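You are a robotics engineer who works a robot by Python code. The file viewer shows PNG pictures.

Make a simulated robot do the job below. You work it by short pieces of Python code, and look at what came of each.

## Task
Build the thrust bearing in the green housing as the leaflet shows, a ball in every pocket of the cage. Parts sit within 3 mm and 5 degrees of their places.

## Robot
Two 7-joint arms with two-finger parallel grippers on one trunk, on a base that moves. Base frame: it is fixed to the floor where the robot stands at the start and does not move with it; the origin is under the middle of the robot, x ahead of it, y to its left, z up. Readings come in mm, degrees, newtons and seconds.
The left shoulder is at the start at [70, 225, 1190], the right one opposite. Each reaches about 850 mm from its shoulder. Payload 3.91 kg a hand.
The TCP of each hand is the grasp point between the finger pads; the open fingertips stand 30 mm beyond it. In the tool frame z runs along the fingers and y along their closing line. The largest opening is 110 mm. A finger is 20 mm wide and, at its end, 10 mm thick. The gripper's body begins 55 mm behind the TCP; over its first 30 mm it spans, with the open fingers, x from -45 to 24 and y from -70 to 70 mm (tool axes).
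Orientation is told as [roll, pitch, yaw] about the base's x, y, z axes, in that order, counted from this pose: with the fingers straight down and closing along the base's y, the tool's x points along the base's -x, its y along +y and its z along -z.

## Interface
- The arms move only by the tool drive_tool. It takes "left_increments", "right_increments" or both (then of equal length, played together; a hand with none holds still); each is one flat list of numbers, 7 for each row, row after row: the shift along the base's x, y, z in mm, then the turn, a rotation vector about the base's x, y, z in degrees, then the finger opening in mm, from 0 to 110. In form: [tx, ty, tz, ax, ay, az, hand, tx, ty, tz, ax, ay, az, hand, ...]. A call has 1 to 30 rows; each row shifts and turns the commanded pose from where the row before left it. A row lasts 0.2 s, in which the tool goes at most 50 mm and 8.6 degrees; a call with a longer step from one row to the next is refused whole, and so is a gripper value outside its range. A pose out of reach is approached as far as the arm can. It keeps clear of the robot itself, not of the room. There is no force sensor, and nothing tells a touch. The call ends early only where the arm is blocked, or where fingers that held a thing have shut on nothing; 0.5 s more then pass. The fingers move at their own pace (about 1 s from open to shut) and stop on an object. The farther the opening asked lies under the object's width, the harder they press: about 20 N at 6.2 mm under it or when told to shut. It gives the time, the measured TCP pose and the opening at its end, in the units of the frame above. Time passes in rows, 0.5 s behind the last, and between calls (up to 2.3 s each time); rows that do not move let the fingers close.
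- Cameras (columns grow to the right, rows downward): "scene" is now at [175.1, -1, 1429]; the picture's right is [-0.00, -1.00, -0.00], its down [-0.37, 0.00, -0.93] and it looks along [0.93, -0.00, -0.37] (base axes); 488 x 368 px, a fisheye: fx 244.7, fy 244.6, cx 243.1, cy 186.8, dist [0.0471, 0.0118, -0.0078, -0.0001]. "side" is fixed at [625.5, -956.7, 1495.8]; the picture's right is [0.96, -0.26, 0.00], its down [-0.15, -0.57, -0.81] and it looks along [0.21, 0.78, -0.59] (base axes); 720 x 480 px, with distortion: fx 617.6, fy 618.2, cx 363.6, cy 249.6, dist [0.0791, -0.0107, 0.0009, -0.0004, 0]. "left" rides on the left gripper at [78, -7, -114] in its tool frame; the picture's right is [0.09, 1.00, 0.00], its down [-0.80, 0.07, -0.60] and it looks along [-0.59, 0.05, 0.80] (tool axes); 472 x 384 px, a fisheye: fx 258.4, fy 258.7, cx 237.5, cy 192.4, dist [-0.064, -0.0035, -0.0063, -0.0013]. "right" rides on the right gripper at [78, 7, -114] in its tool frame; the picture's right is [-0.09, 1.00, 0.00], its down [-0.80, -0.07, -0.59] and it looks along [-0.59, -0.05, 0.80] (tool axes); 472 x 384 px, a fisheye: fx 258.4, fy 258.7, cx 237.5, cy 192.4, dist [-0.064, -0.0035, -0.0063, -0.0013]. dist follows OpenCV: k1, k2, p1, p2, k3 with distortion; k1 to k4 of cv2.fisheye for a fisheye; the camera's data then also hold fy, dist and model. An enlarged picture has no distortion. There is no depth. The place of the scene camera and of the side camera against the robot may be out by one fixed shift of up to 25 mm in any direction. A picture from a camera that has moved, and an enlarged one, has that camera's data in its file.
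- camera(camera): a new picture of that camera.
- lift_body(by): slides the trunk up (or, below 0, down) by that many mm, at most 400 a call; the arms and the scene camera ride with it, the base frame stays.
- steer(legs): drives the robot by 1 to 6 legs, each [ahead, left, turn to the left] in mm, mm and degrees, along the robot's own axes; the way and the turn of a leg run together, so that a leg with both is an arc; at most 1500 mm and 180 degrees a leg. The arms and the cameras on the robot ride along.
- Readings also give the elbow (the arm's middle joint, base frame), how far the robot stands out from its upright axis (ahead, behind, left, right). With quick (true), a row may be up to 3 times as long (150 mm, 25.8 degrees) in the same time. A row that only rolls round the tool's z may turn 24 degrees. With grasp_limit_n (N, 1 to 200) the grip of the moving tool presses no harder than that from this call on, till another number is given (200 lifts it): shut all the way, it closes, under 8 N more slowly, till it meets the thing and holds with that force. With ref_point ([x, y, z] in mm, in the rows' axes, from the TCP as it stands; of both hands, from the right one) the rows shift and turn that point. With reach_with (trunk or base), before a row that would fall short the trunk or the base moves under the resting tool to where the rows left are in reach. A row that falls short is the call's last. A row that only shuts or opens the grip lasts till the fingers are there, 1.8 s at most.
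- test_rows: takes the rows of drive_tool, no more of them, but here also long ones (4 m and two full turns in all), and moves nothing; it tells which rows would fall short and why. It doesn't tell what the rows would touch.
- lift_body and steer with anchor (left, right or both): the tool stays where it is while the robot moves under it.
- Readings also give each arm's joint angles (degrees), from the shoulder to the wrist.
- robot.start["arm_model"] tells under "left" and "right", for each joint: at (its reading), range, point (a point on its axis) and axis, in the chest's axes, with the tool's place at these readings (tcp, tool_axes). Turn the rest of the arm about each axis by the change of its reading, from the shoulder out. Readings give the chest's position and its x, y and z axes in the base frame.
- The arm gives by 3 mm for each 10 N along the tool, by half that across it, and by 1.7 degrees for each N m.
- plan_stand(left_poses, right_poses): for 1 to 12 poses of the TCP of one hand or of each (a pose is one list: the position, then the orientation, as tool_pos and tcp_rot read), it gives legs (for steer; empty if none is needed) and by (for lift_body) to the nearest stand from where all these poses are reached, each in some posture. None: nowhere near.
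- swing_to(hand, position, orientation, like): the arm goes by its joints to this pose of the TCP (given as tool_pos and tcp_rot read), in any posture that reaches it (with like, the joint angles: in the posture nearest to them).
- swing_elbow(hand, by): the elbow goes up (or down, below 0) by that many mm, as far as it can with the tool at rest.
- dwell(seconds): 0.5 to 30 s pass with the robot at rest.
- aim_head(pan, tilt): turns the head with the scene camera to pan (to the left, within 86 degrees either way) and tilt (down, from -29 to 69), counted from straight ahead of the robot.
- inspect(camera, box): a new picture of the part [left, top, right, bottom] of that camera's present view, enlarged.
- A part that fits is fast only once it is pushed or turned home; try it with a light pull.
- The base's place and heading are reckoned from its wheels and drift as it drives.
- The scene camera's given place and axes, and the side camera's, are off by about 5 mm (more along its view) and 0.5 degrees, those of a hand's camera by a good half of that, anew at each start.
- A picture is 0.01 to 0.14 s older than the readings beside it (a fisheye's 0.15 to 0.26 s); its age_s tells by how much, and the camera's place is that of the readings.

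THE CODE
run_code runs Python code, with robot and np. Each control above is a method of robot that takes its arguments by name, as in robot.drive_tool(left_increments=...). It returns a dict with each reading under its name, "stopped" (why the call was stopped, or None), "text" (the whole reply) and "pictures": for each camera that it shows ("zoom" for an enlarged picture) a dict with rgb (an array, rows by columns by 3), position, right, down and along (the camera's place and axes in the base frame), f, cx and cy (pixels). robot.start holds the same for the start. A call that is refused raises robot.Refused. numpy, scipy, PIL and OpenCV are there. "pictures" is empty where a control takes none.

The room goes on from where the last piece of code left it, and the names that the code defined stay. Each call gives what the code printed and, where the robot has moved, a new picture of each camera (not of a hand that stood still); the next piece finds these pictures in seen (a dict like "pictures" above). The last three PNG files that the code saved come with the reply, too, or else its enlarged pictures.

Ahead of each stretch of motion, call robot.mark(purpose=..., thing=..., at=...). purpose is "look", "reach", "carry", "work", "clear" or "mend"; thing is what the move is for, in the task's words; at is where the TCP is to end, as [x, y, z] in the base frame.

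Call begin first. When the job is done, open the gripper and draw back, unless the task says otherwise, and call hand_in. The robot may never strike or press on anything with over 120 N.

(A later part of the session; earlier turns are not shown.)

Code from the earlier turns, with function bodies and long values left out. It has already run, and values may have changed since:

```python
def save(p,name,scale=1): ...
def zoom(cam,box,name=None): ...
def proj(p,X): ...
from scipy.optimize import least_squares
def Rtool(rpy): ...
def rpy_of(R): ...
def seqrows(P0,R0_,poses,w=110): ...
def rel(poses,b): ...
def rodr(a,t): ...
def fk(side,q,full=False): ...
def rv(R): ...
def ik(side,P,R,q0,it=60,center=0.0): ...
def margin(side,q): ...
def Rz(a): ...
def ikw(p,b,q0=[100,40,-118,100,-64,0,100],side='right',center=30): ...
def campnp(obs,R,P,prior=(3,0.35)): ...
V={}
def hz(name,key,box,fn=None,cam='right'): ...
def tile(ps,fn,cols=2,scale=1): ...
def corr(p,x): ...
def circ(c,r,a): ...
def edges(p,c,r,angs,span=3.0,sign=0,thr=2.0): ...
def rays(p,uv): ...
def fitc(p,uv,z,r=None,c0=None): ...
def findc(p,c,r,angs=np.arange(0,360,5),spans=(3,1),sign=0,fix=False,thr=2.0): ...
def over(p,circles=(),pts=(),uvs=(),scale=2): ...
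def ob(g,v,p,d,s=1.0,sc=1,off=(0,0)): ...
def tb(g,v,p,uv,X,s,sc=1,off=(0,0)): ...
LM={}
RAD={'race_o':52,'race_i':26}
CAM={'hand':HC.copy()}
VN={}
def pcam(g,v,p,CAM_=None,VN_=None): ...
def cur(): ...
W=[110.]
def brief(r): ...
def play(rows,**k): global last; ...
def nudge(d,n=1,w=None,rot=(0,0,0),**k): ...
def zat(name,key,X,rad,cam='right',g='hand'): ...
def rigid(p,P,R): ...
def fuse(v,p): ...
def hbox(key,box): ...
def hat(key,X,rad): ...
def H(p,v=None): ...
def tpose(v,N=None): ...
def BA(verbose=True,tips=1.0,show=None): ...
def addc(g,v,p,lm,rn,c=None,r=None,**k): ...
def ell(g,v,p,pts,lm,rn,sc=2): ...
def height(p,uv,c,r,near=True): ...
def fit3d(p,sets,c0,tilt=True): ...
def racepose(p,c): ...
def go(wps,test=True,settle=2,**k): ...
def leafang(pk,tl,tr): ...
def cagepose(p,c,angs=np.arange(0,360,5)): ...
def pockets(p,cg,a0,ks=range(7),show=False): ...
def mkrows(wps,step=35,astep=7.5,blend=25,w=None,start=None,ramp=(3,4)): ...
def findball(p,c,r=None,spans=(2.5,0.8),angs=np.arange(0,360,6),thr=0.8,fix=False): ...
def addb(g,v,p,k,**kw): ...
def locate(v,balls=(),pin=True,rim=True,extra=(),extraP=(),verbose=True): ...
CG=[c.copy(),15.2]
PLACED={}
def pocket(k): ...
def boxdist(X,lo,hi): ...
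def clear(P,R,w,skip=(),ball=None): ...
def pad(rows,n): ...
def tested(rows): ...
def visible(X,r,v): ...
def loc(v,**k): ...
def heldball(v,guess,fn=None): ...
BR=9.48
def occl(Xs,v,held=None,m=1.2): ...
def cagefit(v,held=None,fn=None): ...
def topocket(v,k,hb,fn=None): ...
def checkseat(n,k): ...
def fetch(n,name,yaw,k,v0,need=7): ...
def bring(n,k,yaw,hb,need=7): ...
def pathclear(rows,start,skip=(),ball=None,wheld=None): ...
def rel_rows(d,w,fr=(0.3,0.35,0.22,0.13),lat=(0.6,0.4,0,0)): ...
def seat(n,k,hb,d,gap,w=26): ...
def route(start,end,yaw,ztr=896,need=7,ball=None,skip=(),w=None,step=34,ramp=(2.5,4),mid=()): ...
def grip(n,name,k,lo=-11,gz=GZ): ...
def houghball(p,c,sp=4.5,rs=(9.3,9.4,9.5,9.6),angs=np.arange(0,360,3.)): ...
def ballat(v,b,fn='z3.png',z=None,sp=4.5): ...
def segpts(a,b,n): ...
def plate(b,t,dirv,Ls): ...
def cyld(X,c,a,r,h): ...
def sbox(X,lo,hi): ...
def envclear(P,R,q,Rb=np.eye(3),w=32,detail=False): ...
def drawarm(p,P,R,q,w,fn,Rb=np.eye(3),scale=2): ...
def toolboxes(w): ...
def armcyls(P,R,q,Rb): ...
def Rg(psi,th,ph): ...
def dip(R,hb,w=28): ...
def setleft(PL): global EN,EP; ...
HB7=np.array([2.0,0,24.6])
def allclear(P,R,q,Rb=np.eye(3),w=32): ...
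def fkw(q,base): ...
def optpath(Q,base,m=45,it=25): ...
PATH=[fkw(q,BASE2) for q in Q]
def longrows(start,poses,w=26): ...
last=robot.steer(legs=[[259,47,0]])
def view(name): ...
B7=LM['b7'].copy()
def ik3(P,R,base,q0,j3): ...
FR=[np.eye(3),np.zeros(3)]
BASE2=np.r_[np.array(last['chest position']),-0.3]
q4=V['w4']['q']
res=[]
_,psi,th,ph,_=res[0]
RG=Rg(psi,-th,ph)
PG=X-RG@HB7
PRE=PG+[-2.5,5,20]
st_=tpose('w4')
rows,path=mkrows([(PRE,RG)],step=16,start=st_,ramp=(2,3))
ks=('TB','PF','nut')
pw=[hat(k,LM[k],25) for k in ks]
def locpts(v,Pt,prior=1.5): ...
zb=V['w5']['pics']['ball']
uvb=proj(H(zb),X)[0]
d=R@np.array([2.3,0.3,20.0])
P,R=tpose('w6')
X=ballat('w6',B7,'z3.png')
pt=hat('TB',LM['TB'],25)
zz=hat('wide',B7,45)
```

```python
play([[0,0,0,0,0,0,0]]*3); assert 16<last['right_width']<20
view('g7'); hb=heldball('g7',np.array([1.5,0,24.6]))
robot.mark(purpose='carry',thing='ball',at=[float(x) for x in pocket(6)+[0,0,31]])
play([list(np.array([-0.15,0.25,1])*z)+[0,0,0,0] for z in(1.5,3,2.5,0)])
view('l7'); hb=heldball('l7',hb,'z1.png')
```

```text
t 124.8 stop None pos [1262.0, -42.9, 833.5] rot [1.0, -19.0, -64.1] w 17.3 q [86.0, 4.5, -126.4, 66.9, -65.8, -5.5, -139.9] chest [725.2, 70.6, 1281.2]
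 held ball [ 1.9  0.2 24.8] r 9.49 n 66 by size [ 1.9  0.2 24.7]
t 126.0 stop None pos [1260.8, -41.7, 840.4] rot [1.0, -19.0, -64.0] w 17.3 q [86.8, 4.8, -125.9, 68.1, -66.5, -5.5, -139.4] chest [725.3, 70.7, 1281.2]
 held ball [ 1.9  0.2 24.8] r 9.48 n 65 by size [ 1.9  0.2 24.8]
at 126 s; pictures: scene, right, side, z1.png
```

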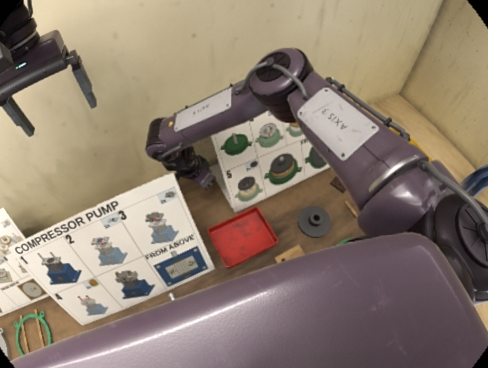

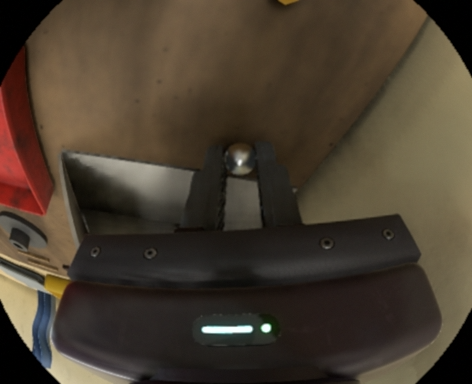

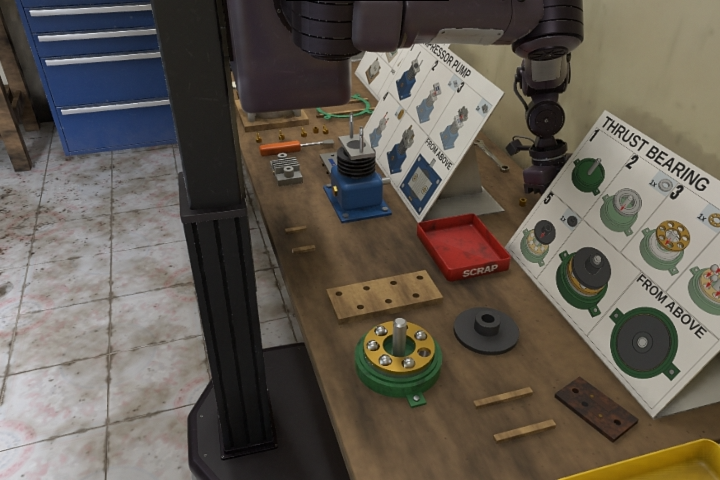

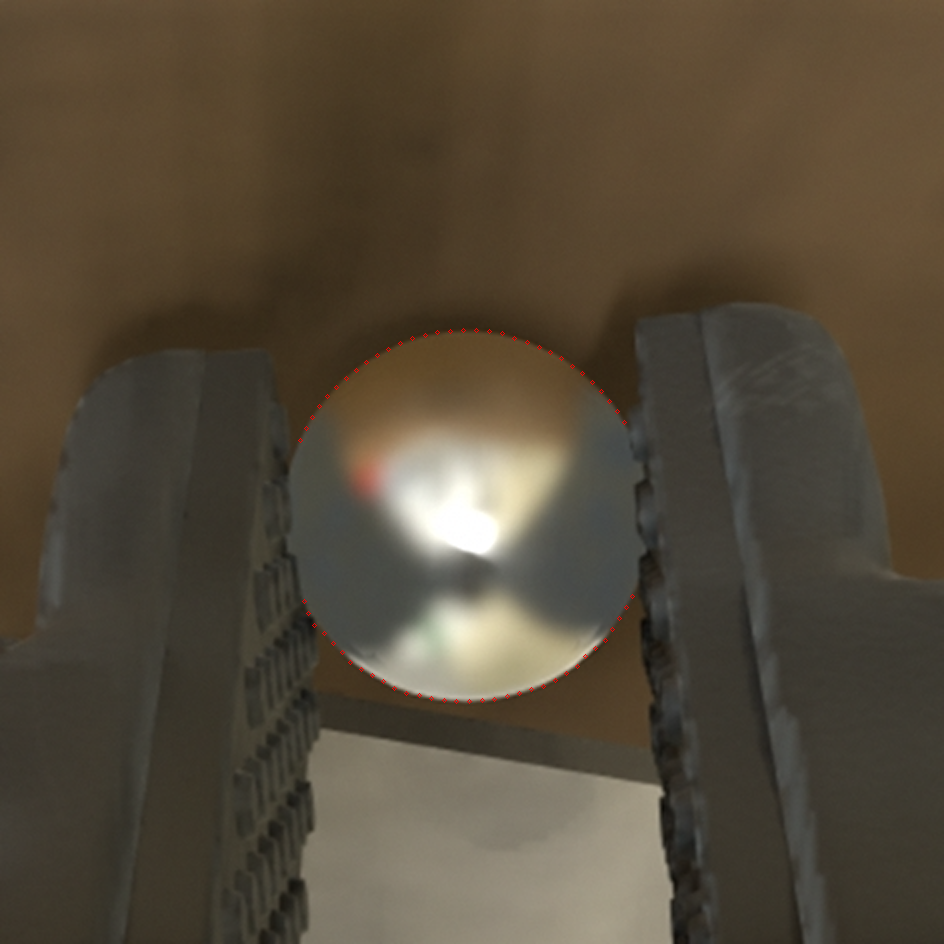

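```python
for k_ in PLACED: PLACED[k_]=circ(np.r_[LM['raceS'][:2],838.6],38.9,np.array([15+k_*360/7]))[0]
pk=pocket(6); res=[]
def Rlean(yaw,out,side=0):
    a=np.radians(323.6); er=np.array([np.cos(a),np.sin(a),0]); et=np.array([-np.sin(a),np.cos(a),0])
    return rodr(et,np.radians(out))@rodr(er,np.radians(side))@Rtool([0,0,yaw])
def lowtip(P,R,c,ws=(17.4,24)):
    G=np.array([[x,s*(w/2+t),30] for w in ws for x in(-10,-5,0,5,10) for t in(0,2,4,6,8,10) for s in(1,-1)]); X=P+G@R.T; r_=np.hypot(*(X-c)[:,:2].T); k=(r_>23.5)&(r_<54)
    return X[k,2].min()-c[2]
for yaw in range(130,290,4):
    for out in(-15,-10,-5,0,3,5,7,10,15):
        R=Rlean(yaw,out); P=pk-R@hb; h=0.6-lowtip(P,R,CG[0]); res.append((round(clear(P+[0,0,h],R,24),1),yaw,out,round(h,1)))
res.sort(reverse=True)
for out in(-15,-10,0,3,5,7,10): print([x for x in res if x[2]==out][:2])
st_=tpose('l7'); END=(np.array([1122,-252,938.]),Rtool([0,0,234]))
rows,path=mkrows([(PRE+[-1,1,0],RG)]+PATH[13:3:-1]+[(np.array([1115,-125,968.]),Rtool([-7,4,234])),END],step=26,blend=12,start=st_,ramp=(5,3))
q=V['l7']['q']
for P,R in path:
    q,e=ikw([*P,R],BASE2,q); print(P,round(e),[envclear(P,R,ik3(P,R,BASE2,q,j3)[0],w=18,detail=True)[0] for j3 in(-112,-128)])
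print(len(rows)); tested(rows);
```

```text
[(np.float64(3.7), 286, -15, np.float64(10.8)), (np.float64(3.2), 282, -15, np.float64(10.4))]
[(np.float64(3.1), 286, -10, np.float64(9.2)), (np.float64(2.5), 282, -10, np.float64(8.7))]
[(np.float64(2.1), 286, 0, np.float64(5.8)), (np.float64(1.8), 170, 0, np.float64(5.8))]
[(np.float64(2.6), 234, 3, np.float64(6.5)), (np.float64(2.5), 238, 3, np.float64(6.5))]
[(np.float64(3.5), 234, 5, np.float64(7.0)), (np.float64(3.4), 238, 5, np.float64(7.1))]
[(np.float64(4.4), 234, 7, np.float64(7.7)), (np.float64(4.4), 230, 7, np.float64(7.6))]
[(np.float64(5.9), 234, 10, np.float64(8.4)), (np.float64(5.8), 238, 10, np.float64(8.4))]
[1260.8  -41.5  843.1] 0 [(16, 'rail', 'wall'), (16, 'j5', 'pumpleaf')]
[1259.6  -39.6  850.5] 0 [(17, 'rail', 'wall'), (15, 'j5', 'pumpleaf')]
[1253.4  -34.1  860.2] 0 [(21, 'rail', 'wall'), (18, 'j5', 'pumpleaf')]
[1242.4  -24.9  873. ] 0 [(28, 'rail', 'wall'), (27, 'j5', 'pumpleaf')]
[1228.4  -14.   890.8] 0 [(31, 'box', 'thrust'), (31, 'box', 'thrust')]
[1215.7   -6.2  909.8] 0 [(35, 'j5', 'wall'), (35, 'box', 'thrust')]
[1204.4   -3.5  929.8] 0 [(33, 'j5', 'wall'), (36, 'body', 'pumpleaf')]
[1190.8   -4.7  951.1] 0 [(35, 'cam', 'pumpleaf'), (35, 'cam', 'pumpleaf')]
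[1174.1  -10.7  969. ] 0 [(38, 'rail', 'pumpleaf'), (38, 'rail', 'pumpleaf')]
[1157.6  -21.1  980. ] 0 [(37, 'body', 'thrust'), (37, 'body', 'thrust')]
[1145.1  -34.5  984.4] 0 [(42, 'rail', 'thrust'), (42, 'rail', 'thrust')]
[1135.5  -49.8  985. ] 0 [(47, 'cam', 'pumpleaf'), (47, 'cam', 'pumpleaf')]
[1127.6  -66.3  983.2] 0 [(56, 'cam', 'pumpleaf'), (56, 'cam', 'pumpleaf')]
[1121.   -84.   979.7] 0 [(63, 'rail', 'thrust'), (63, 'rail', 'thrust')]
[1117.2 -106.8  973.4] 0 [(68, 'rail', 'thrust'), (68, 'rail', 'thrust')]
[1115.5 -131.4  966.5] 0 [(67, 'finger', 'thrust'), (67, 'finger', 'thrust')]
[1116.7 -156.4  960.6] 0 [(64, 'finger', 'thrust'), (64, 'finger', 'thrust')]
[1118.1 -181.3  954.7] 0 [(61, 'finger', 'thrust'), (61, 'finger', 'thrust')]
[1119.5 -206.3  948.8] 0 [(57, 'finger', 'thrust'), (57, 'finger', 'thrust')]
[1120.9 -231.3  942.9] 0 [(54, 'finger', 'thrust'), (54, 'finger', 'thrust')]
[1121.7 -246.   939.4] 0 [(52, 'finger', 'thrust'), (52, 'finger', 'thrust')]
[1122. -252.  938.] 0 [(53, 'finger', 'thrust'), (53, 'finger', 'thrust')]
22
at 126 s; pictures: scene, side
```

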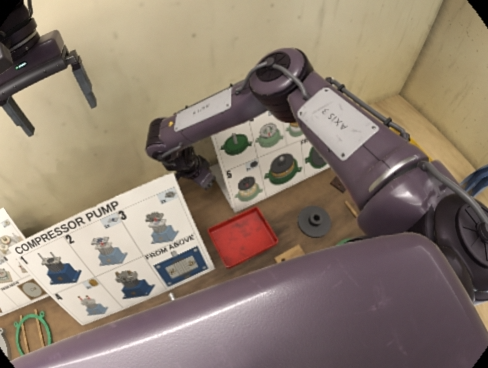

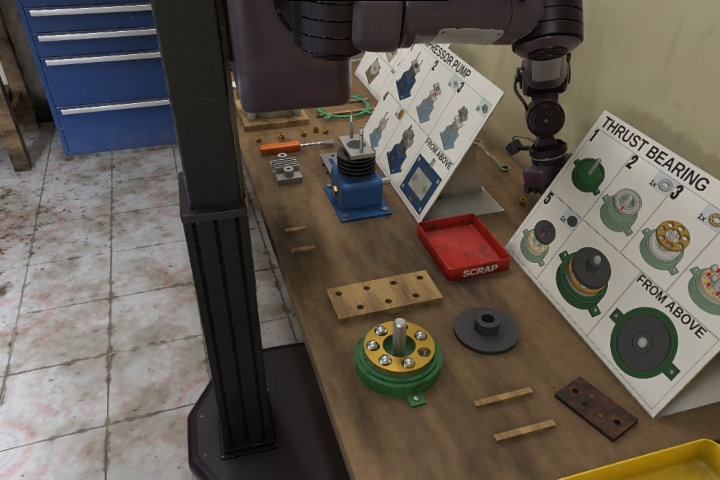

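```python
play(rows); assert last['stopped'] is None and last['right_width']>16
last=robot.steer(legs=[[-235,-91,0]]); print(last['stopped'],last['robot x, y, heading']); brief(last)
assert last['stopped'] is None and last['right_width']>16
R7=Rlean(234,6); er=np.array([np.cos(np.radians(323.6)),np.sin(np.radians(323.6)),0])
view('x7'); st_=tpose('x7'); end=pk+[0,0,20]+er*5-R7@hb
rows,path=mkrows([(end+[0,0,35]+er*5,R7),(end,None)],step=22,blend=12,start=st_,ramp=(2,3))
cl=pathclear(rows,st_,ball=hb,wheld=18); print(cl); assert cl.min()>9
play(tested(pad(rows,3))); assert last['stopped'] is None
view('h7'); hb=heldball('h7',hb)
z=hat('cage',CG[0],62); save({'rgb':over(H(z,'h7'),[(CG[0],RAD['cage_o']),(LM['pin'],7)])},'z1.png'); save(zoom('side',[335,285,475,412]),'z2.png',2)
d,gap=topocket('h7',6,hb)
```

```text
t 131.5 stop None pos [1122.2, -251.3, 937.7] rot [-0.2, -0.4, -125.9] w 17.3 q [96.2, 68.6, -113.1, 112.6, -73.3, -4.6, -101.4] chest [723.9, 68.3, 1282.9]
None [483.8, -22.7, -0.1]
t 133.9 stop None pos [887.1, -341.3, 938.6] rot [-0.1, -0.3, -125.9] w 17.3 q [96.2, 68.5, -113.1, 112.6, -73.2, -4.6, -101.4] chest [489.7, -22.7, 1283.5]
[23.2 19.2 16.6 14.3 12.4]
t 135.6 stop None pos [885.3, -353.2, 883.3] rot [-6.1, 0.0, -126.0] w 17.3 q [89.0, 66.3, -115.0, 103.4, -66.5, -0.7, -108.4] chest [490.1, -21.3, 1283.2]
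 held ball [ 2.   0.2 24.9] r 9.36 n 57 by size [ 1.   0.1 26.6]
 cagefit [ 850.3 -322.5  839.3   15.4] n 117 inl 0.98
 pocket-ball [ -2.1   5.1 -18.5] tips above cage 11.7
at 136 s; pictures: scene, right, left, side, z1.png, z2.png
```

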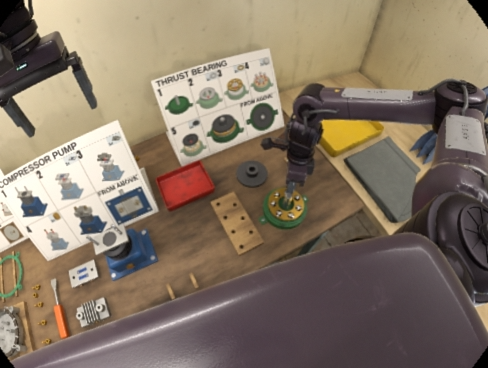

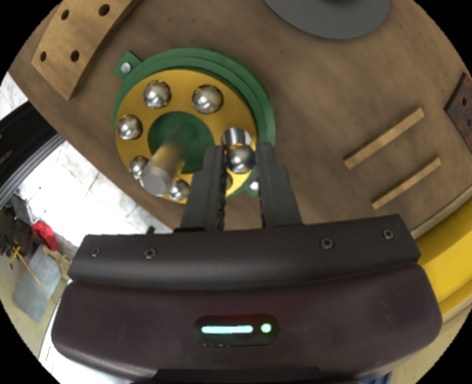

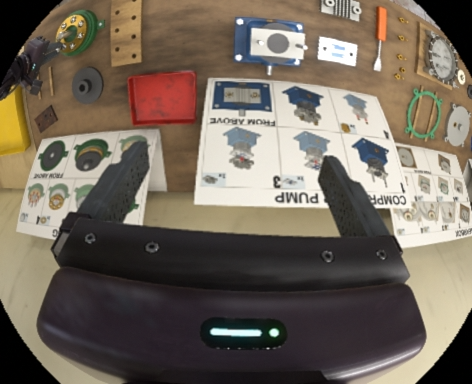

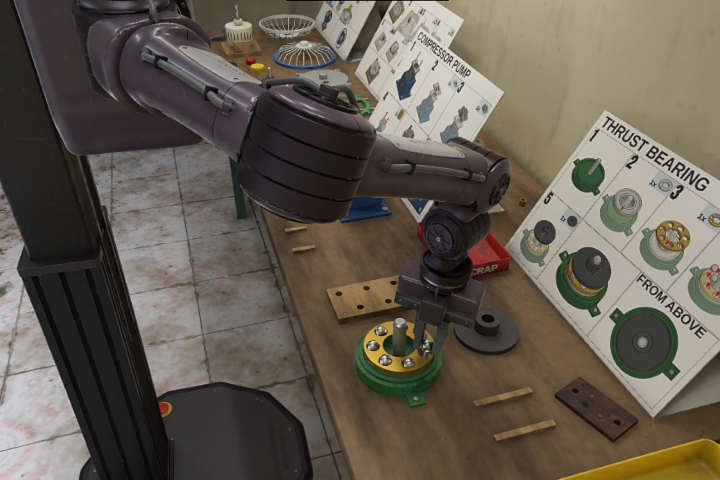

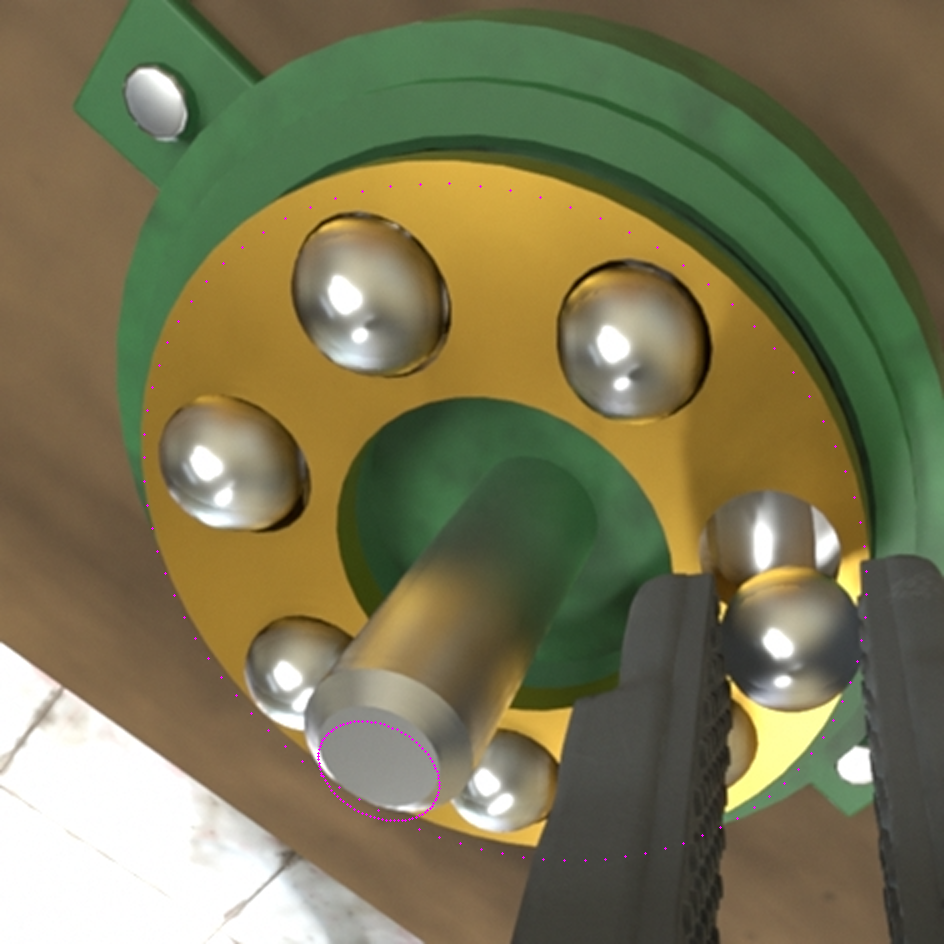

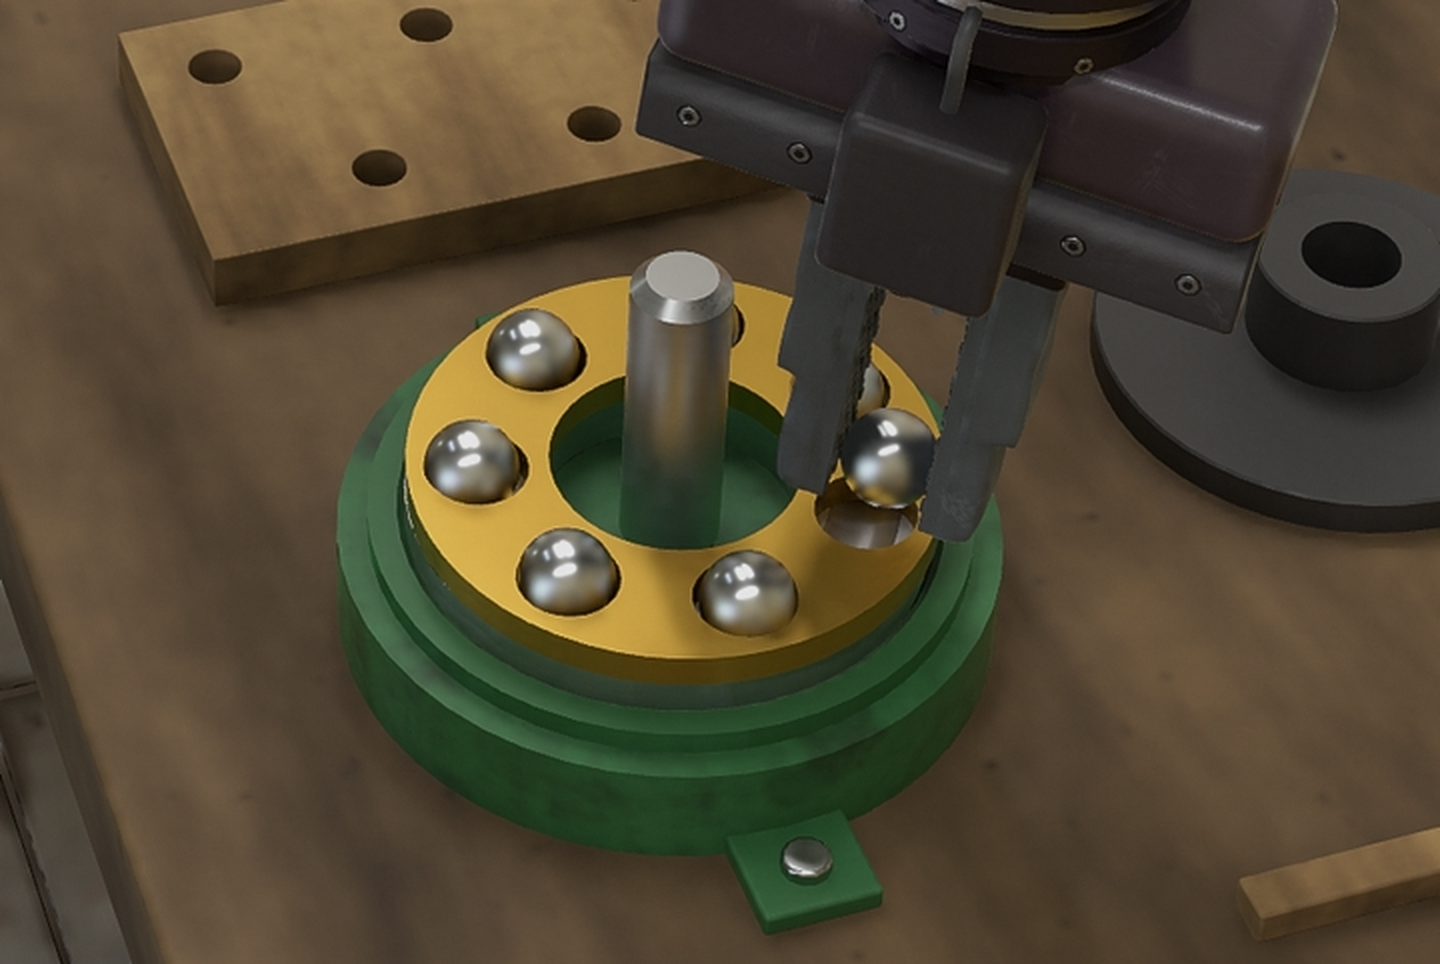

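```python
FR[1]=np.array([-1.7,-1.6,0]); hb=np.array([1.8,0.2,25.0]); GAIN=0.85
play(rel_rows([d[0],d[1],d[2]+7.4],0,fr=(0.2,0.35,0.3,0.15,0,0),lat=(0.5,0.4,0.1,0,0,0))); GAIN=0.7
view('s7'); x=cagefit('s7',hb); P,R=tpose('s7'); d=circ(x[:3],38.85,np.array([x[3]+6*360/7]))[0]-P-R@hb; cl=clear(P+CG[0]-x[:3],R,24); print(d,'clear',cl,'tip',lowtip(P,R,x[:3]))
assert np.hypot(*d[:2])<1.6 and -d[2]<8.8 and cl>1.5
robot.mark(purpose='clear',thing='ball',at=[float(v) for v in P+[3,-2,30]])
play([[0,0,0,0,0,0,24]]*2); checkseat('7',6)
cD=zoom('side',[445,298,530,360]); cS=zoom('scene',[228,152,278,196]); cH=hat('cap',LM['cap'],40)
tile([over(pcam('side',None,cD),[(LM['cap'],20),(LM['cap'],10.7),(LM['cap']-[0,0,20],52),(LM['cap']-[0,0,29],52)],scale=2)],'z2.png',1)
```

```text
t 136.9 stop None pos [881.7, -348.7, 873.3] rot [-6.1, 0.0, -126.0] w 17.3 q [87.4, 65.3, -115.3, 103.0, -64.9, -1.5, -108.0] chest [490.1, -21.3, 1283.2]
 cagefit [ 847.7 -324.5  840.2   15.3] n 103 inl 0.98
[-0.   0.2 -7.8] clear 4.130664794375191 tip 1.3231386511636174
t 137.7 stop None pos [882.1, -348.5, 873.6] rot [-6.2, 0.1, -126.0] w 24.4 q [87.4, 65.1, -115.3, 102.9, -64.9, -1.3, -108.0] chest [490.1, -21.3, 1283.2]
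 cagefit [ 848.3 -324.5  840.5   15.2] n 83 inl 1.0
 seated ball off the expected ray by [-0.4  1.  -0.2]
at 138 s; pictures: scene, right, side, z1.png, z2.png
```

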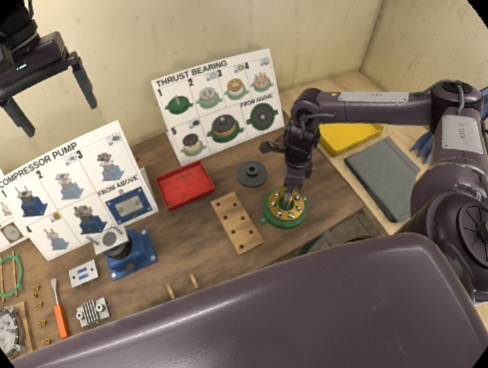

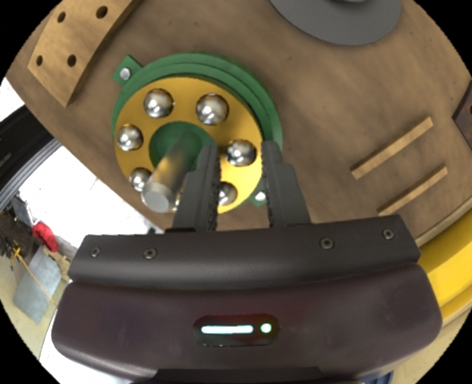

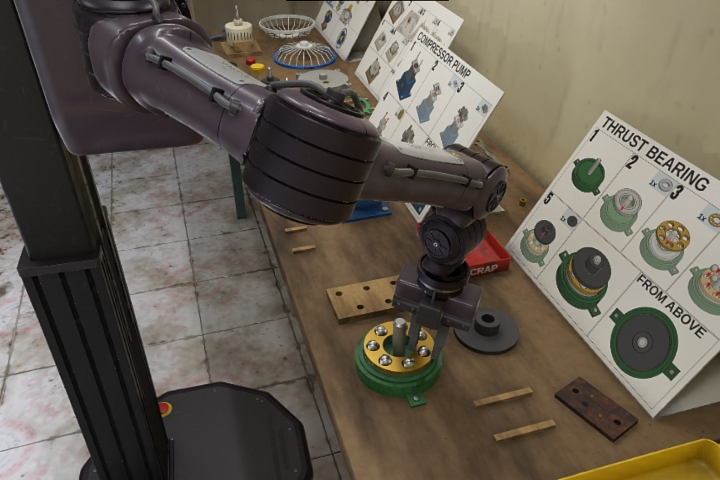

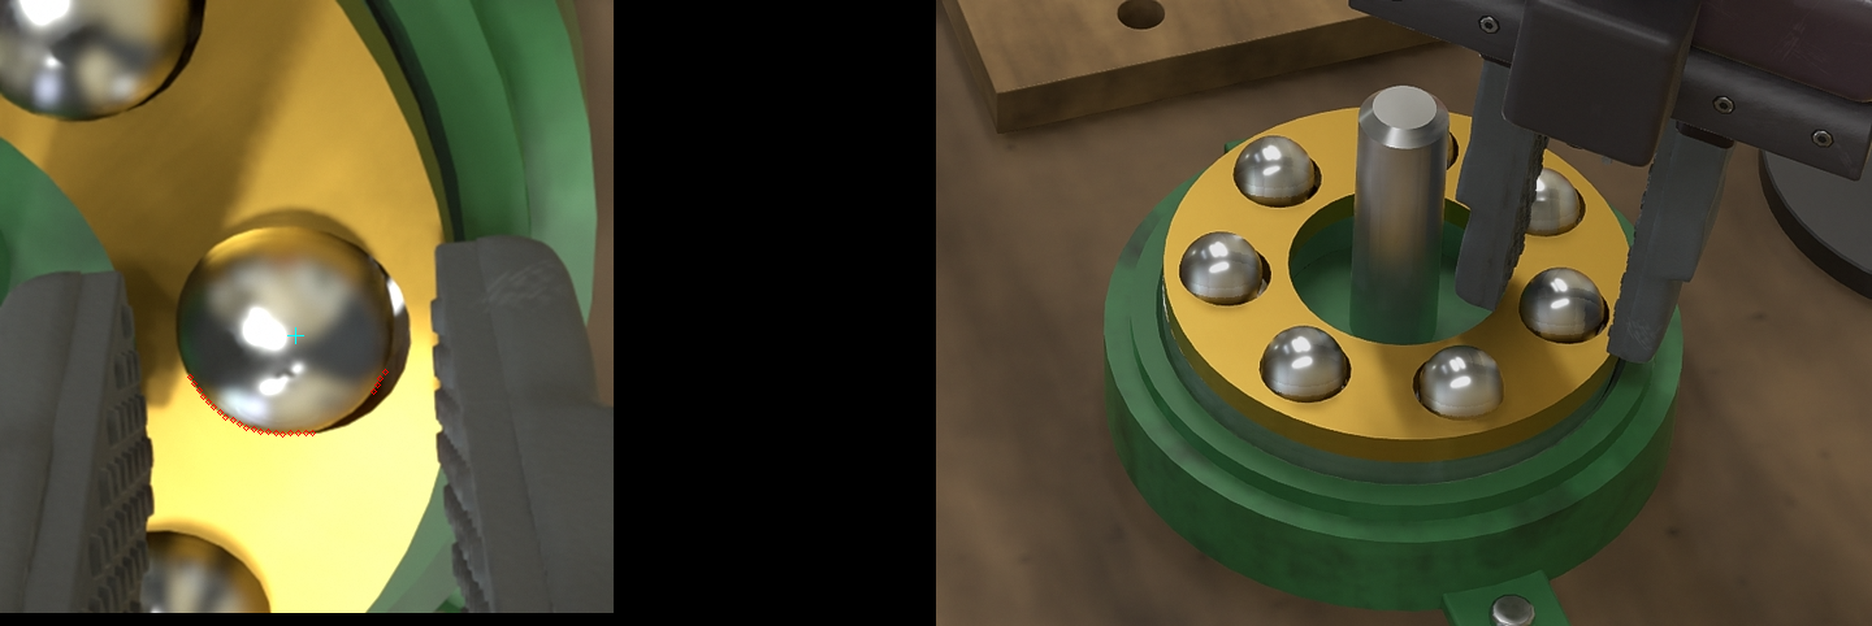

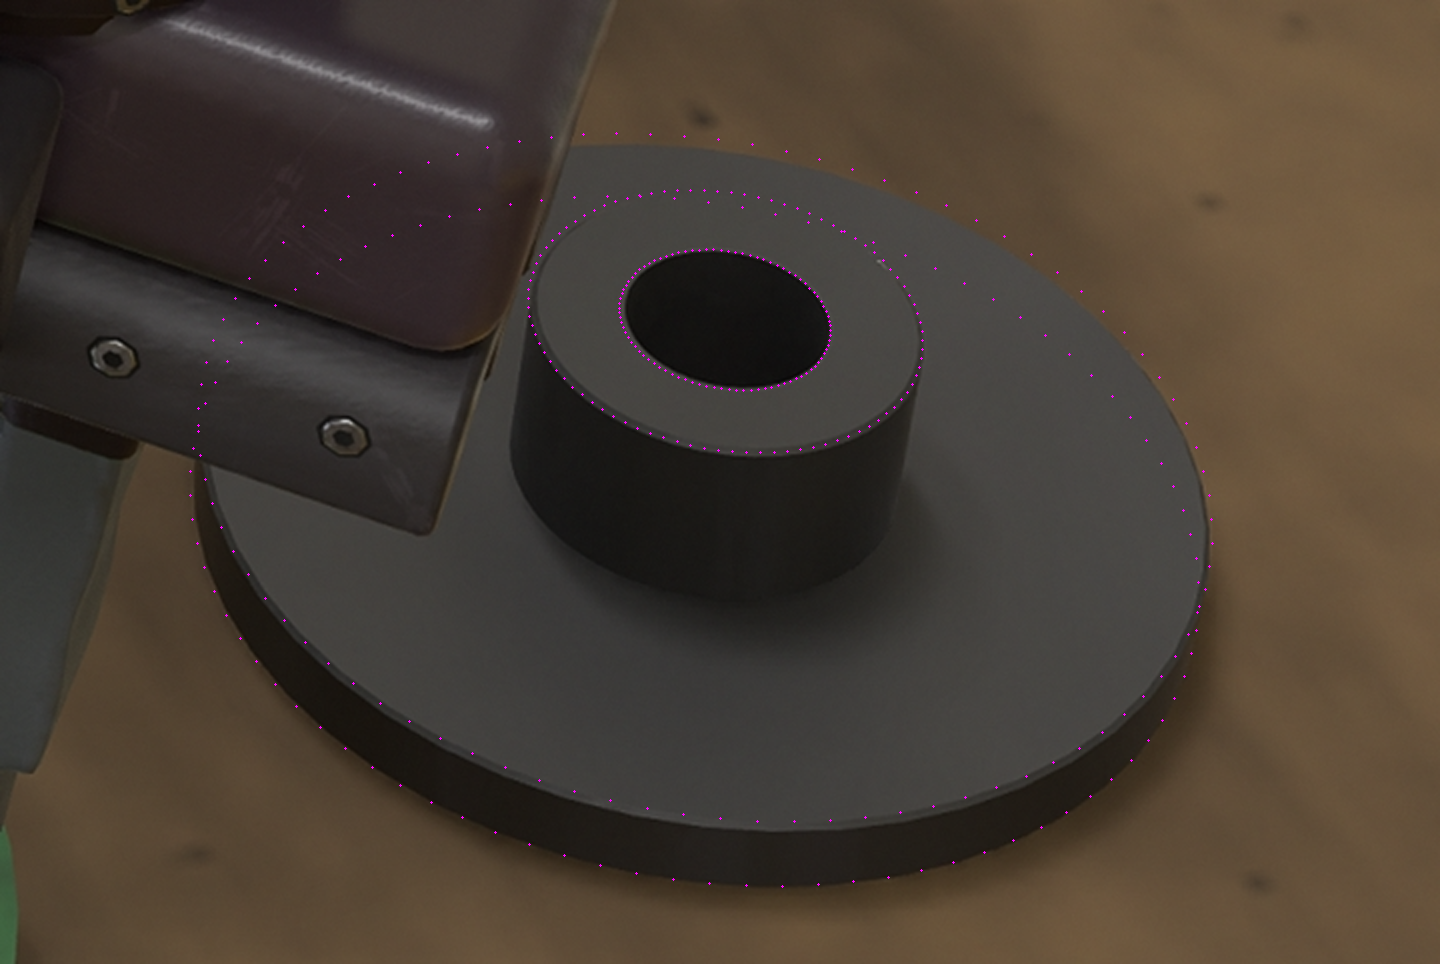

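```python
cp=LM['cap']; st_=tpose('r7'); P=st_[0]
robot.mark(purpose='reach',thing='cap (upper race)',at=[float(cp[0]),float(cp[1]),843.])
rows,path=mkrows([(P+er*4+[0,0,32],None),([cp[0]-25,cp[1]-5,898],[0,0,250]),([cp[0],cp[1],880],None),([cp[0],cp[1],861],None)],step=32,blend=14,start=st_,ramp=(3,4))
for i,(p,_) in enumerate(path): rows[i,6]=56 if np.linalg.norm((p-LM['pin'])[:2])>85 else W[0]
cl=pathclear(rows,st_); print(cl,rows[:,6]); assert cl[0]>1 and cl[2:].min()>4
play(tested(pad(rows,3))); assert last['stopped'] is None
view('c1'); P,R=tpose('c1'); zc=hat('cap',cp-[0,0,15],60); zh=hat('hub',cp,28)
c,r_,u,sd=findc(H(zh),cp,10.45,sign=1,spans=(4,0.7)); print(c,r_,len(u),sd,'in tool',R.T@(c-P))
cs,rs_,us,sd=findc(pcam('side',None,cD),cp,10.45,sign=1,spans=(1,0.5)); print(cs,rs_,len(us),sd)
tile([over(H(zc),[(c,20),(c-[0,0,20.6],51.9)],scale=1),over(H(zh),[(c,20),(c,r_)],scale=1)],'z1.png',2,1.5)
bD=zoom('side',[340,305,460,400]); bS=zoom('scene',[258,182,316,234]); tile([bD,bS],'z2.png',2,1.3)
```

```text
[ 2.4  4.9 10.3  4.9 24.7 32.8 52.4 67.7 73.9] [24. 24. 24. 56. 56. 56. 56. 56. 56.]
t 140.4 stop None pos [1011.1, -291.2, 861.4] rot [0.1, -0.1, -110.1] w 56.5 q [86.4, 40.4, -115.2, 78.8, -62.3, 2.1, -120.6] chest [490.8, -20.7, 1282.7]
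[1007.8 -293.8  828.9] 10.495375341672903 72 1.9816090138488e-14 in tool [-1.1 -1.2 32.4]
[1007.3 -293.1  828.9] 10.398044770086907 72 0.028844743958255686
at 140 s; pictures: scene, right, side, z1.png, z2.png
```

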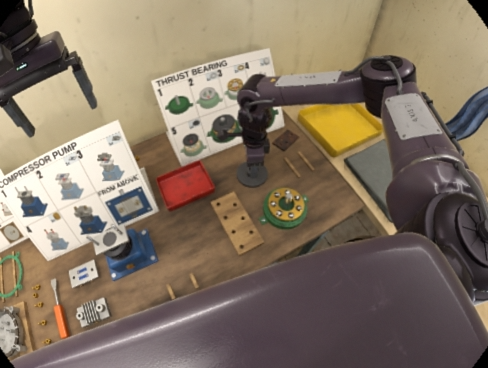

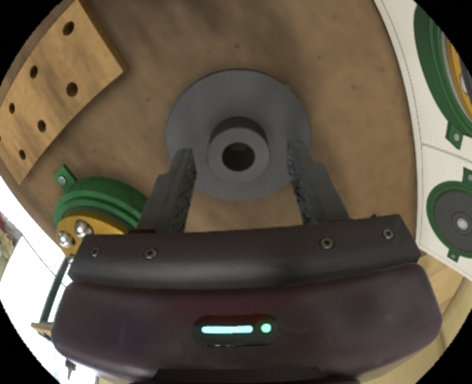

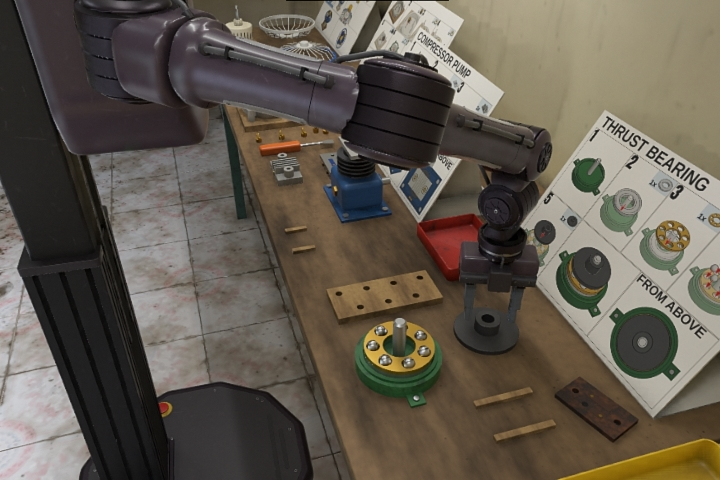

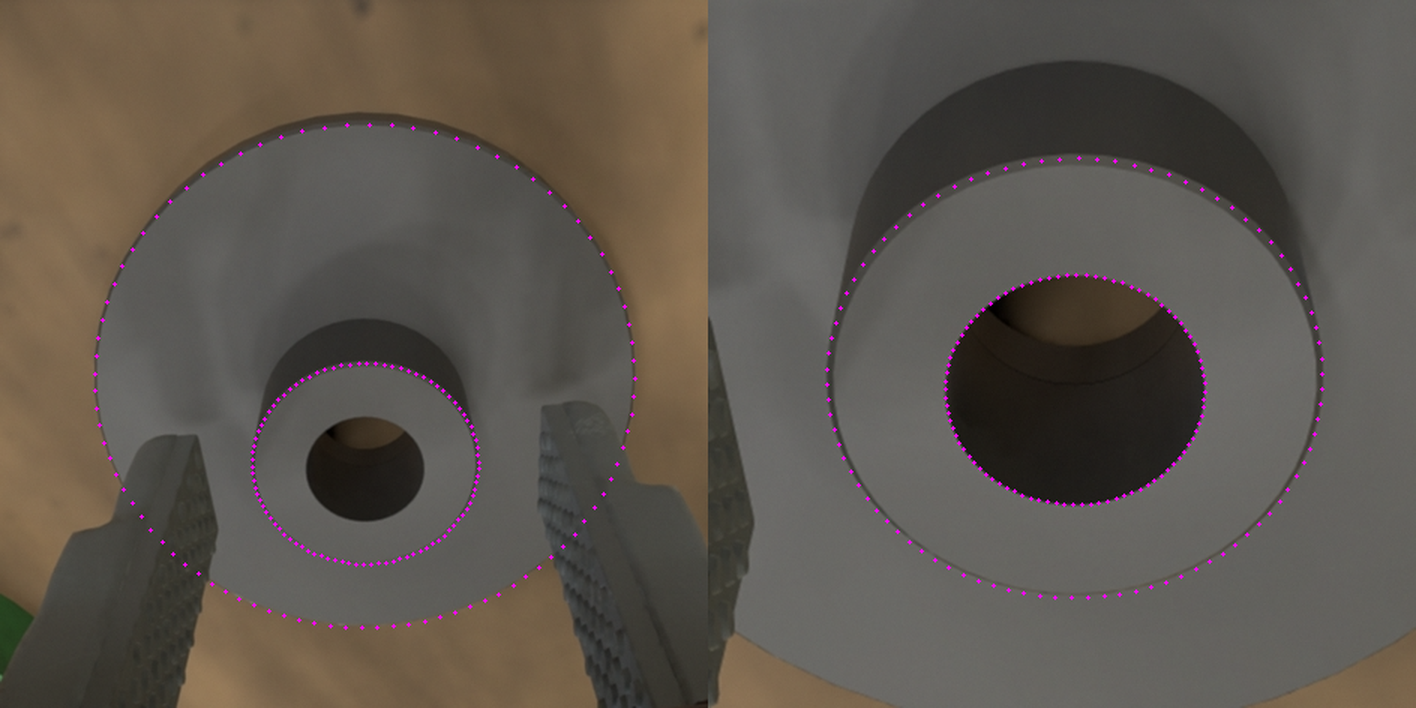

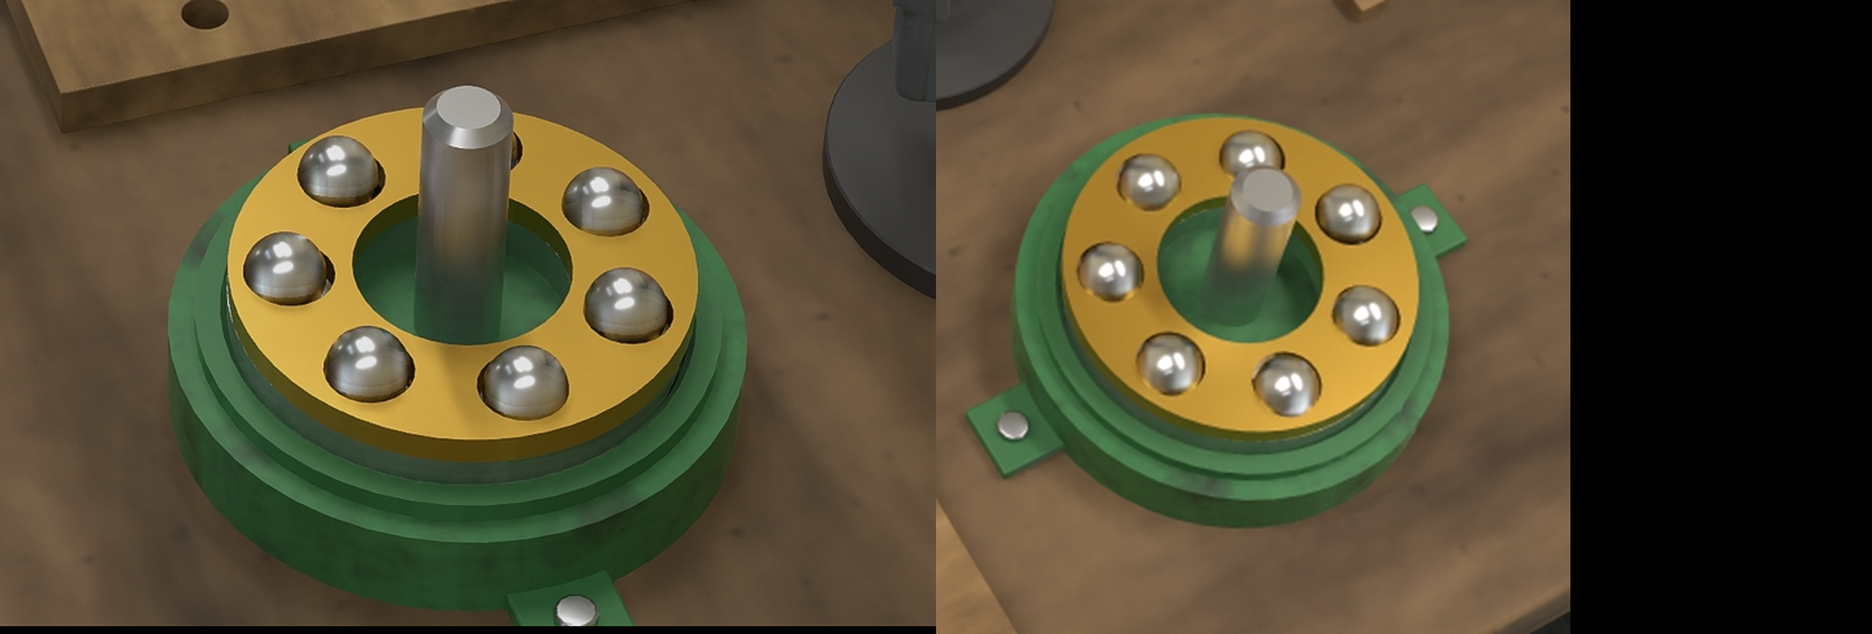

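```python
d=c+[0,0,13.5]-P; print(d)
play(rel_rows(d,56,fr=(0.3,0.4,0.22,0.08,0),lat=(0.7,0.3,0,0,0))+[[0,0,0,0,0,0,0]]*3)
assert 37<last['right_width']<42
def cappose(v,g):
    P,R=tpose(v); c=P+R@g; zh=hat('hub',c,28); zc=hat('cap',c-[0,0,15],62); ph_,pc_=H(zh,v),H(zc,v)
    c1,r1,u1,_=findc(ph_,c,10.45,sign=0,spans=(2.5,0.6)); A=np.arange(0,360,4.); cd=c1-[0,0,21.2]
    A=A[~occl(circ(cd,51.9,A),v)]; cam=pc_['position']; a0=np.degrees(np.arctan2(*(cam-c)[1::-1])); A=A[np.abs((A-a0+180)%360-180)>50]
    c2,r2,u2,_=findc(pc_,cd,51.9,angs=A,spans=(1.5,0.6)); print(' bore',c1,round(r1,2),'disc',c2,round(r2,2),len(u2),'bore in tool',R.T@(c1-P)); return R.T@(c1-P),c1,c2
view('c2'); P,R=tpose('c2'); hc_,_,_=cappose('c2',np.array([0,0,P[2]-cp[2]]))
pin=LM['pin']; robot.mark(purpose='carry',thing='cap (upper race)',at=[float(pin[0]),float(pin[1]),890.])
Rv=Rtool([0,0,250]); end=pin+[0,0,28.7+4.5]-Rv@hc_
pre=np.array([[0,0,z,0,0,0,0] for z in(1.5,4.)]); st_=(P+[0,0,5.5],R)
rows,path=mkrows([([P[0]-4,P[1],880],None),([end[0]+85,end[1]+16,end[2]+12],Rv),(end+[0,0,12],None),(end,None)],step=26,blend=14,start=st_,ramp=(3,6))
play(tested(np.vstack([pre,pad(rows,3)]))); assert last['stopped'] is None
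view('c3'); g3,c1,c2=cappose('c3',hc_)
zh=V['c3']['pics']['hub']; zr=hat('rim',LM['rim']+[15,42,0],60); sD3=zoom('side',[335,275,475,412])
save({'rgb':over(H(zh),[(c1,10.45),(pin,7),(pin-[0,0,3],10),(c1-[0,0,28.7],10.45)])},'z1.png')
save({'rgb':over(H(zr),[(LM['rim'],RAD['rim_o']),(CG[0],RAD['cage_o'])],pts=[LM['screwL']])},'z2.png')
save({'rgb':over(pcam('side',None,sD3),[(c1,10.45),(c1-[0,0,21.2],51.9),(c1-[0,0,28.7],51.9)])},'z3.png')
```

```text
[ -1.4  -0.7 -18.9]
t 143.1 stop None pos [1008.5, -291.2, 841.0] rot [0.1, -0.1, -110.2] w 39.8 q [84.1, 39.4, -115.7, 76.8, -60.2, 1.7, -121.2] chest [491.8, -19.7, 1282.8]
 bore [1007.8 -293.2  828.9] 10.4 disc [1008.  -292.8  807.7] 51.73 42 bore in tool [ 0.3  0.2 11.3]
t 147.4 stop None pos [848.4, -322.4, 931.8] rot [-0.2, 0.0, -110.1] w 39.8 q [95.2, 71.5, -114.4, 121.3, -72.4, -8.6, -112.2] chest [490.8, -21.6, 1283.3]
 bore [ 846.4 -324.4  920.2] 10.39 disc [ 846.1 -324.   899. ] 51.44 42 bore in tool [ 0.3  0.2 11.3]
at 147 s; pictures: scene, right, side, z1.png, z2.png, z3.png
```

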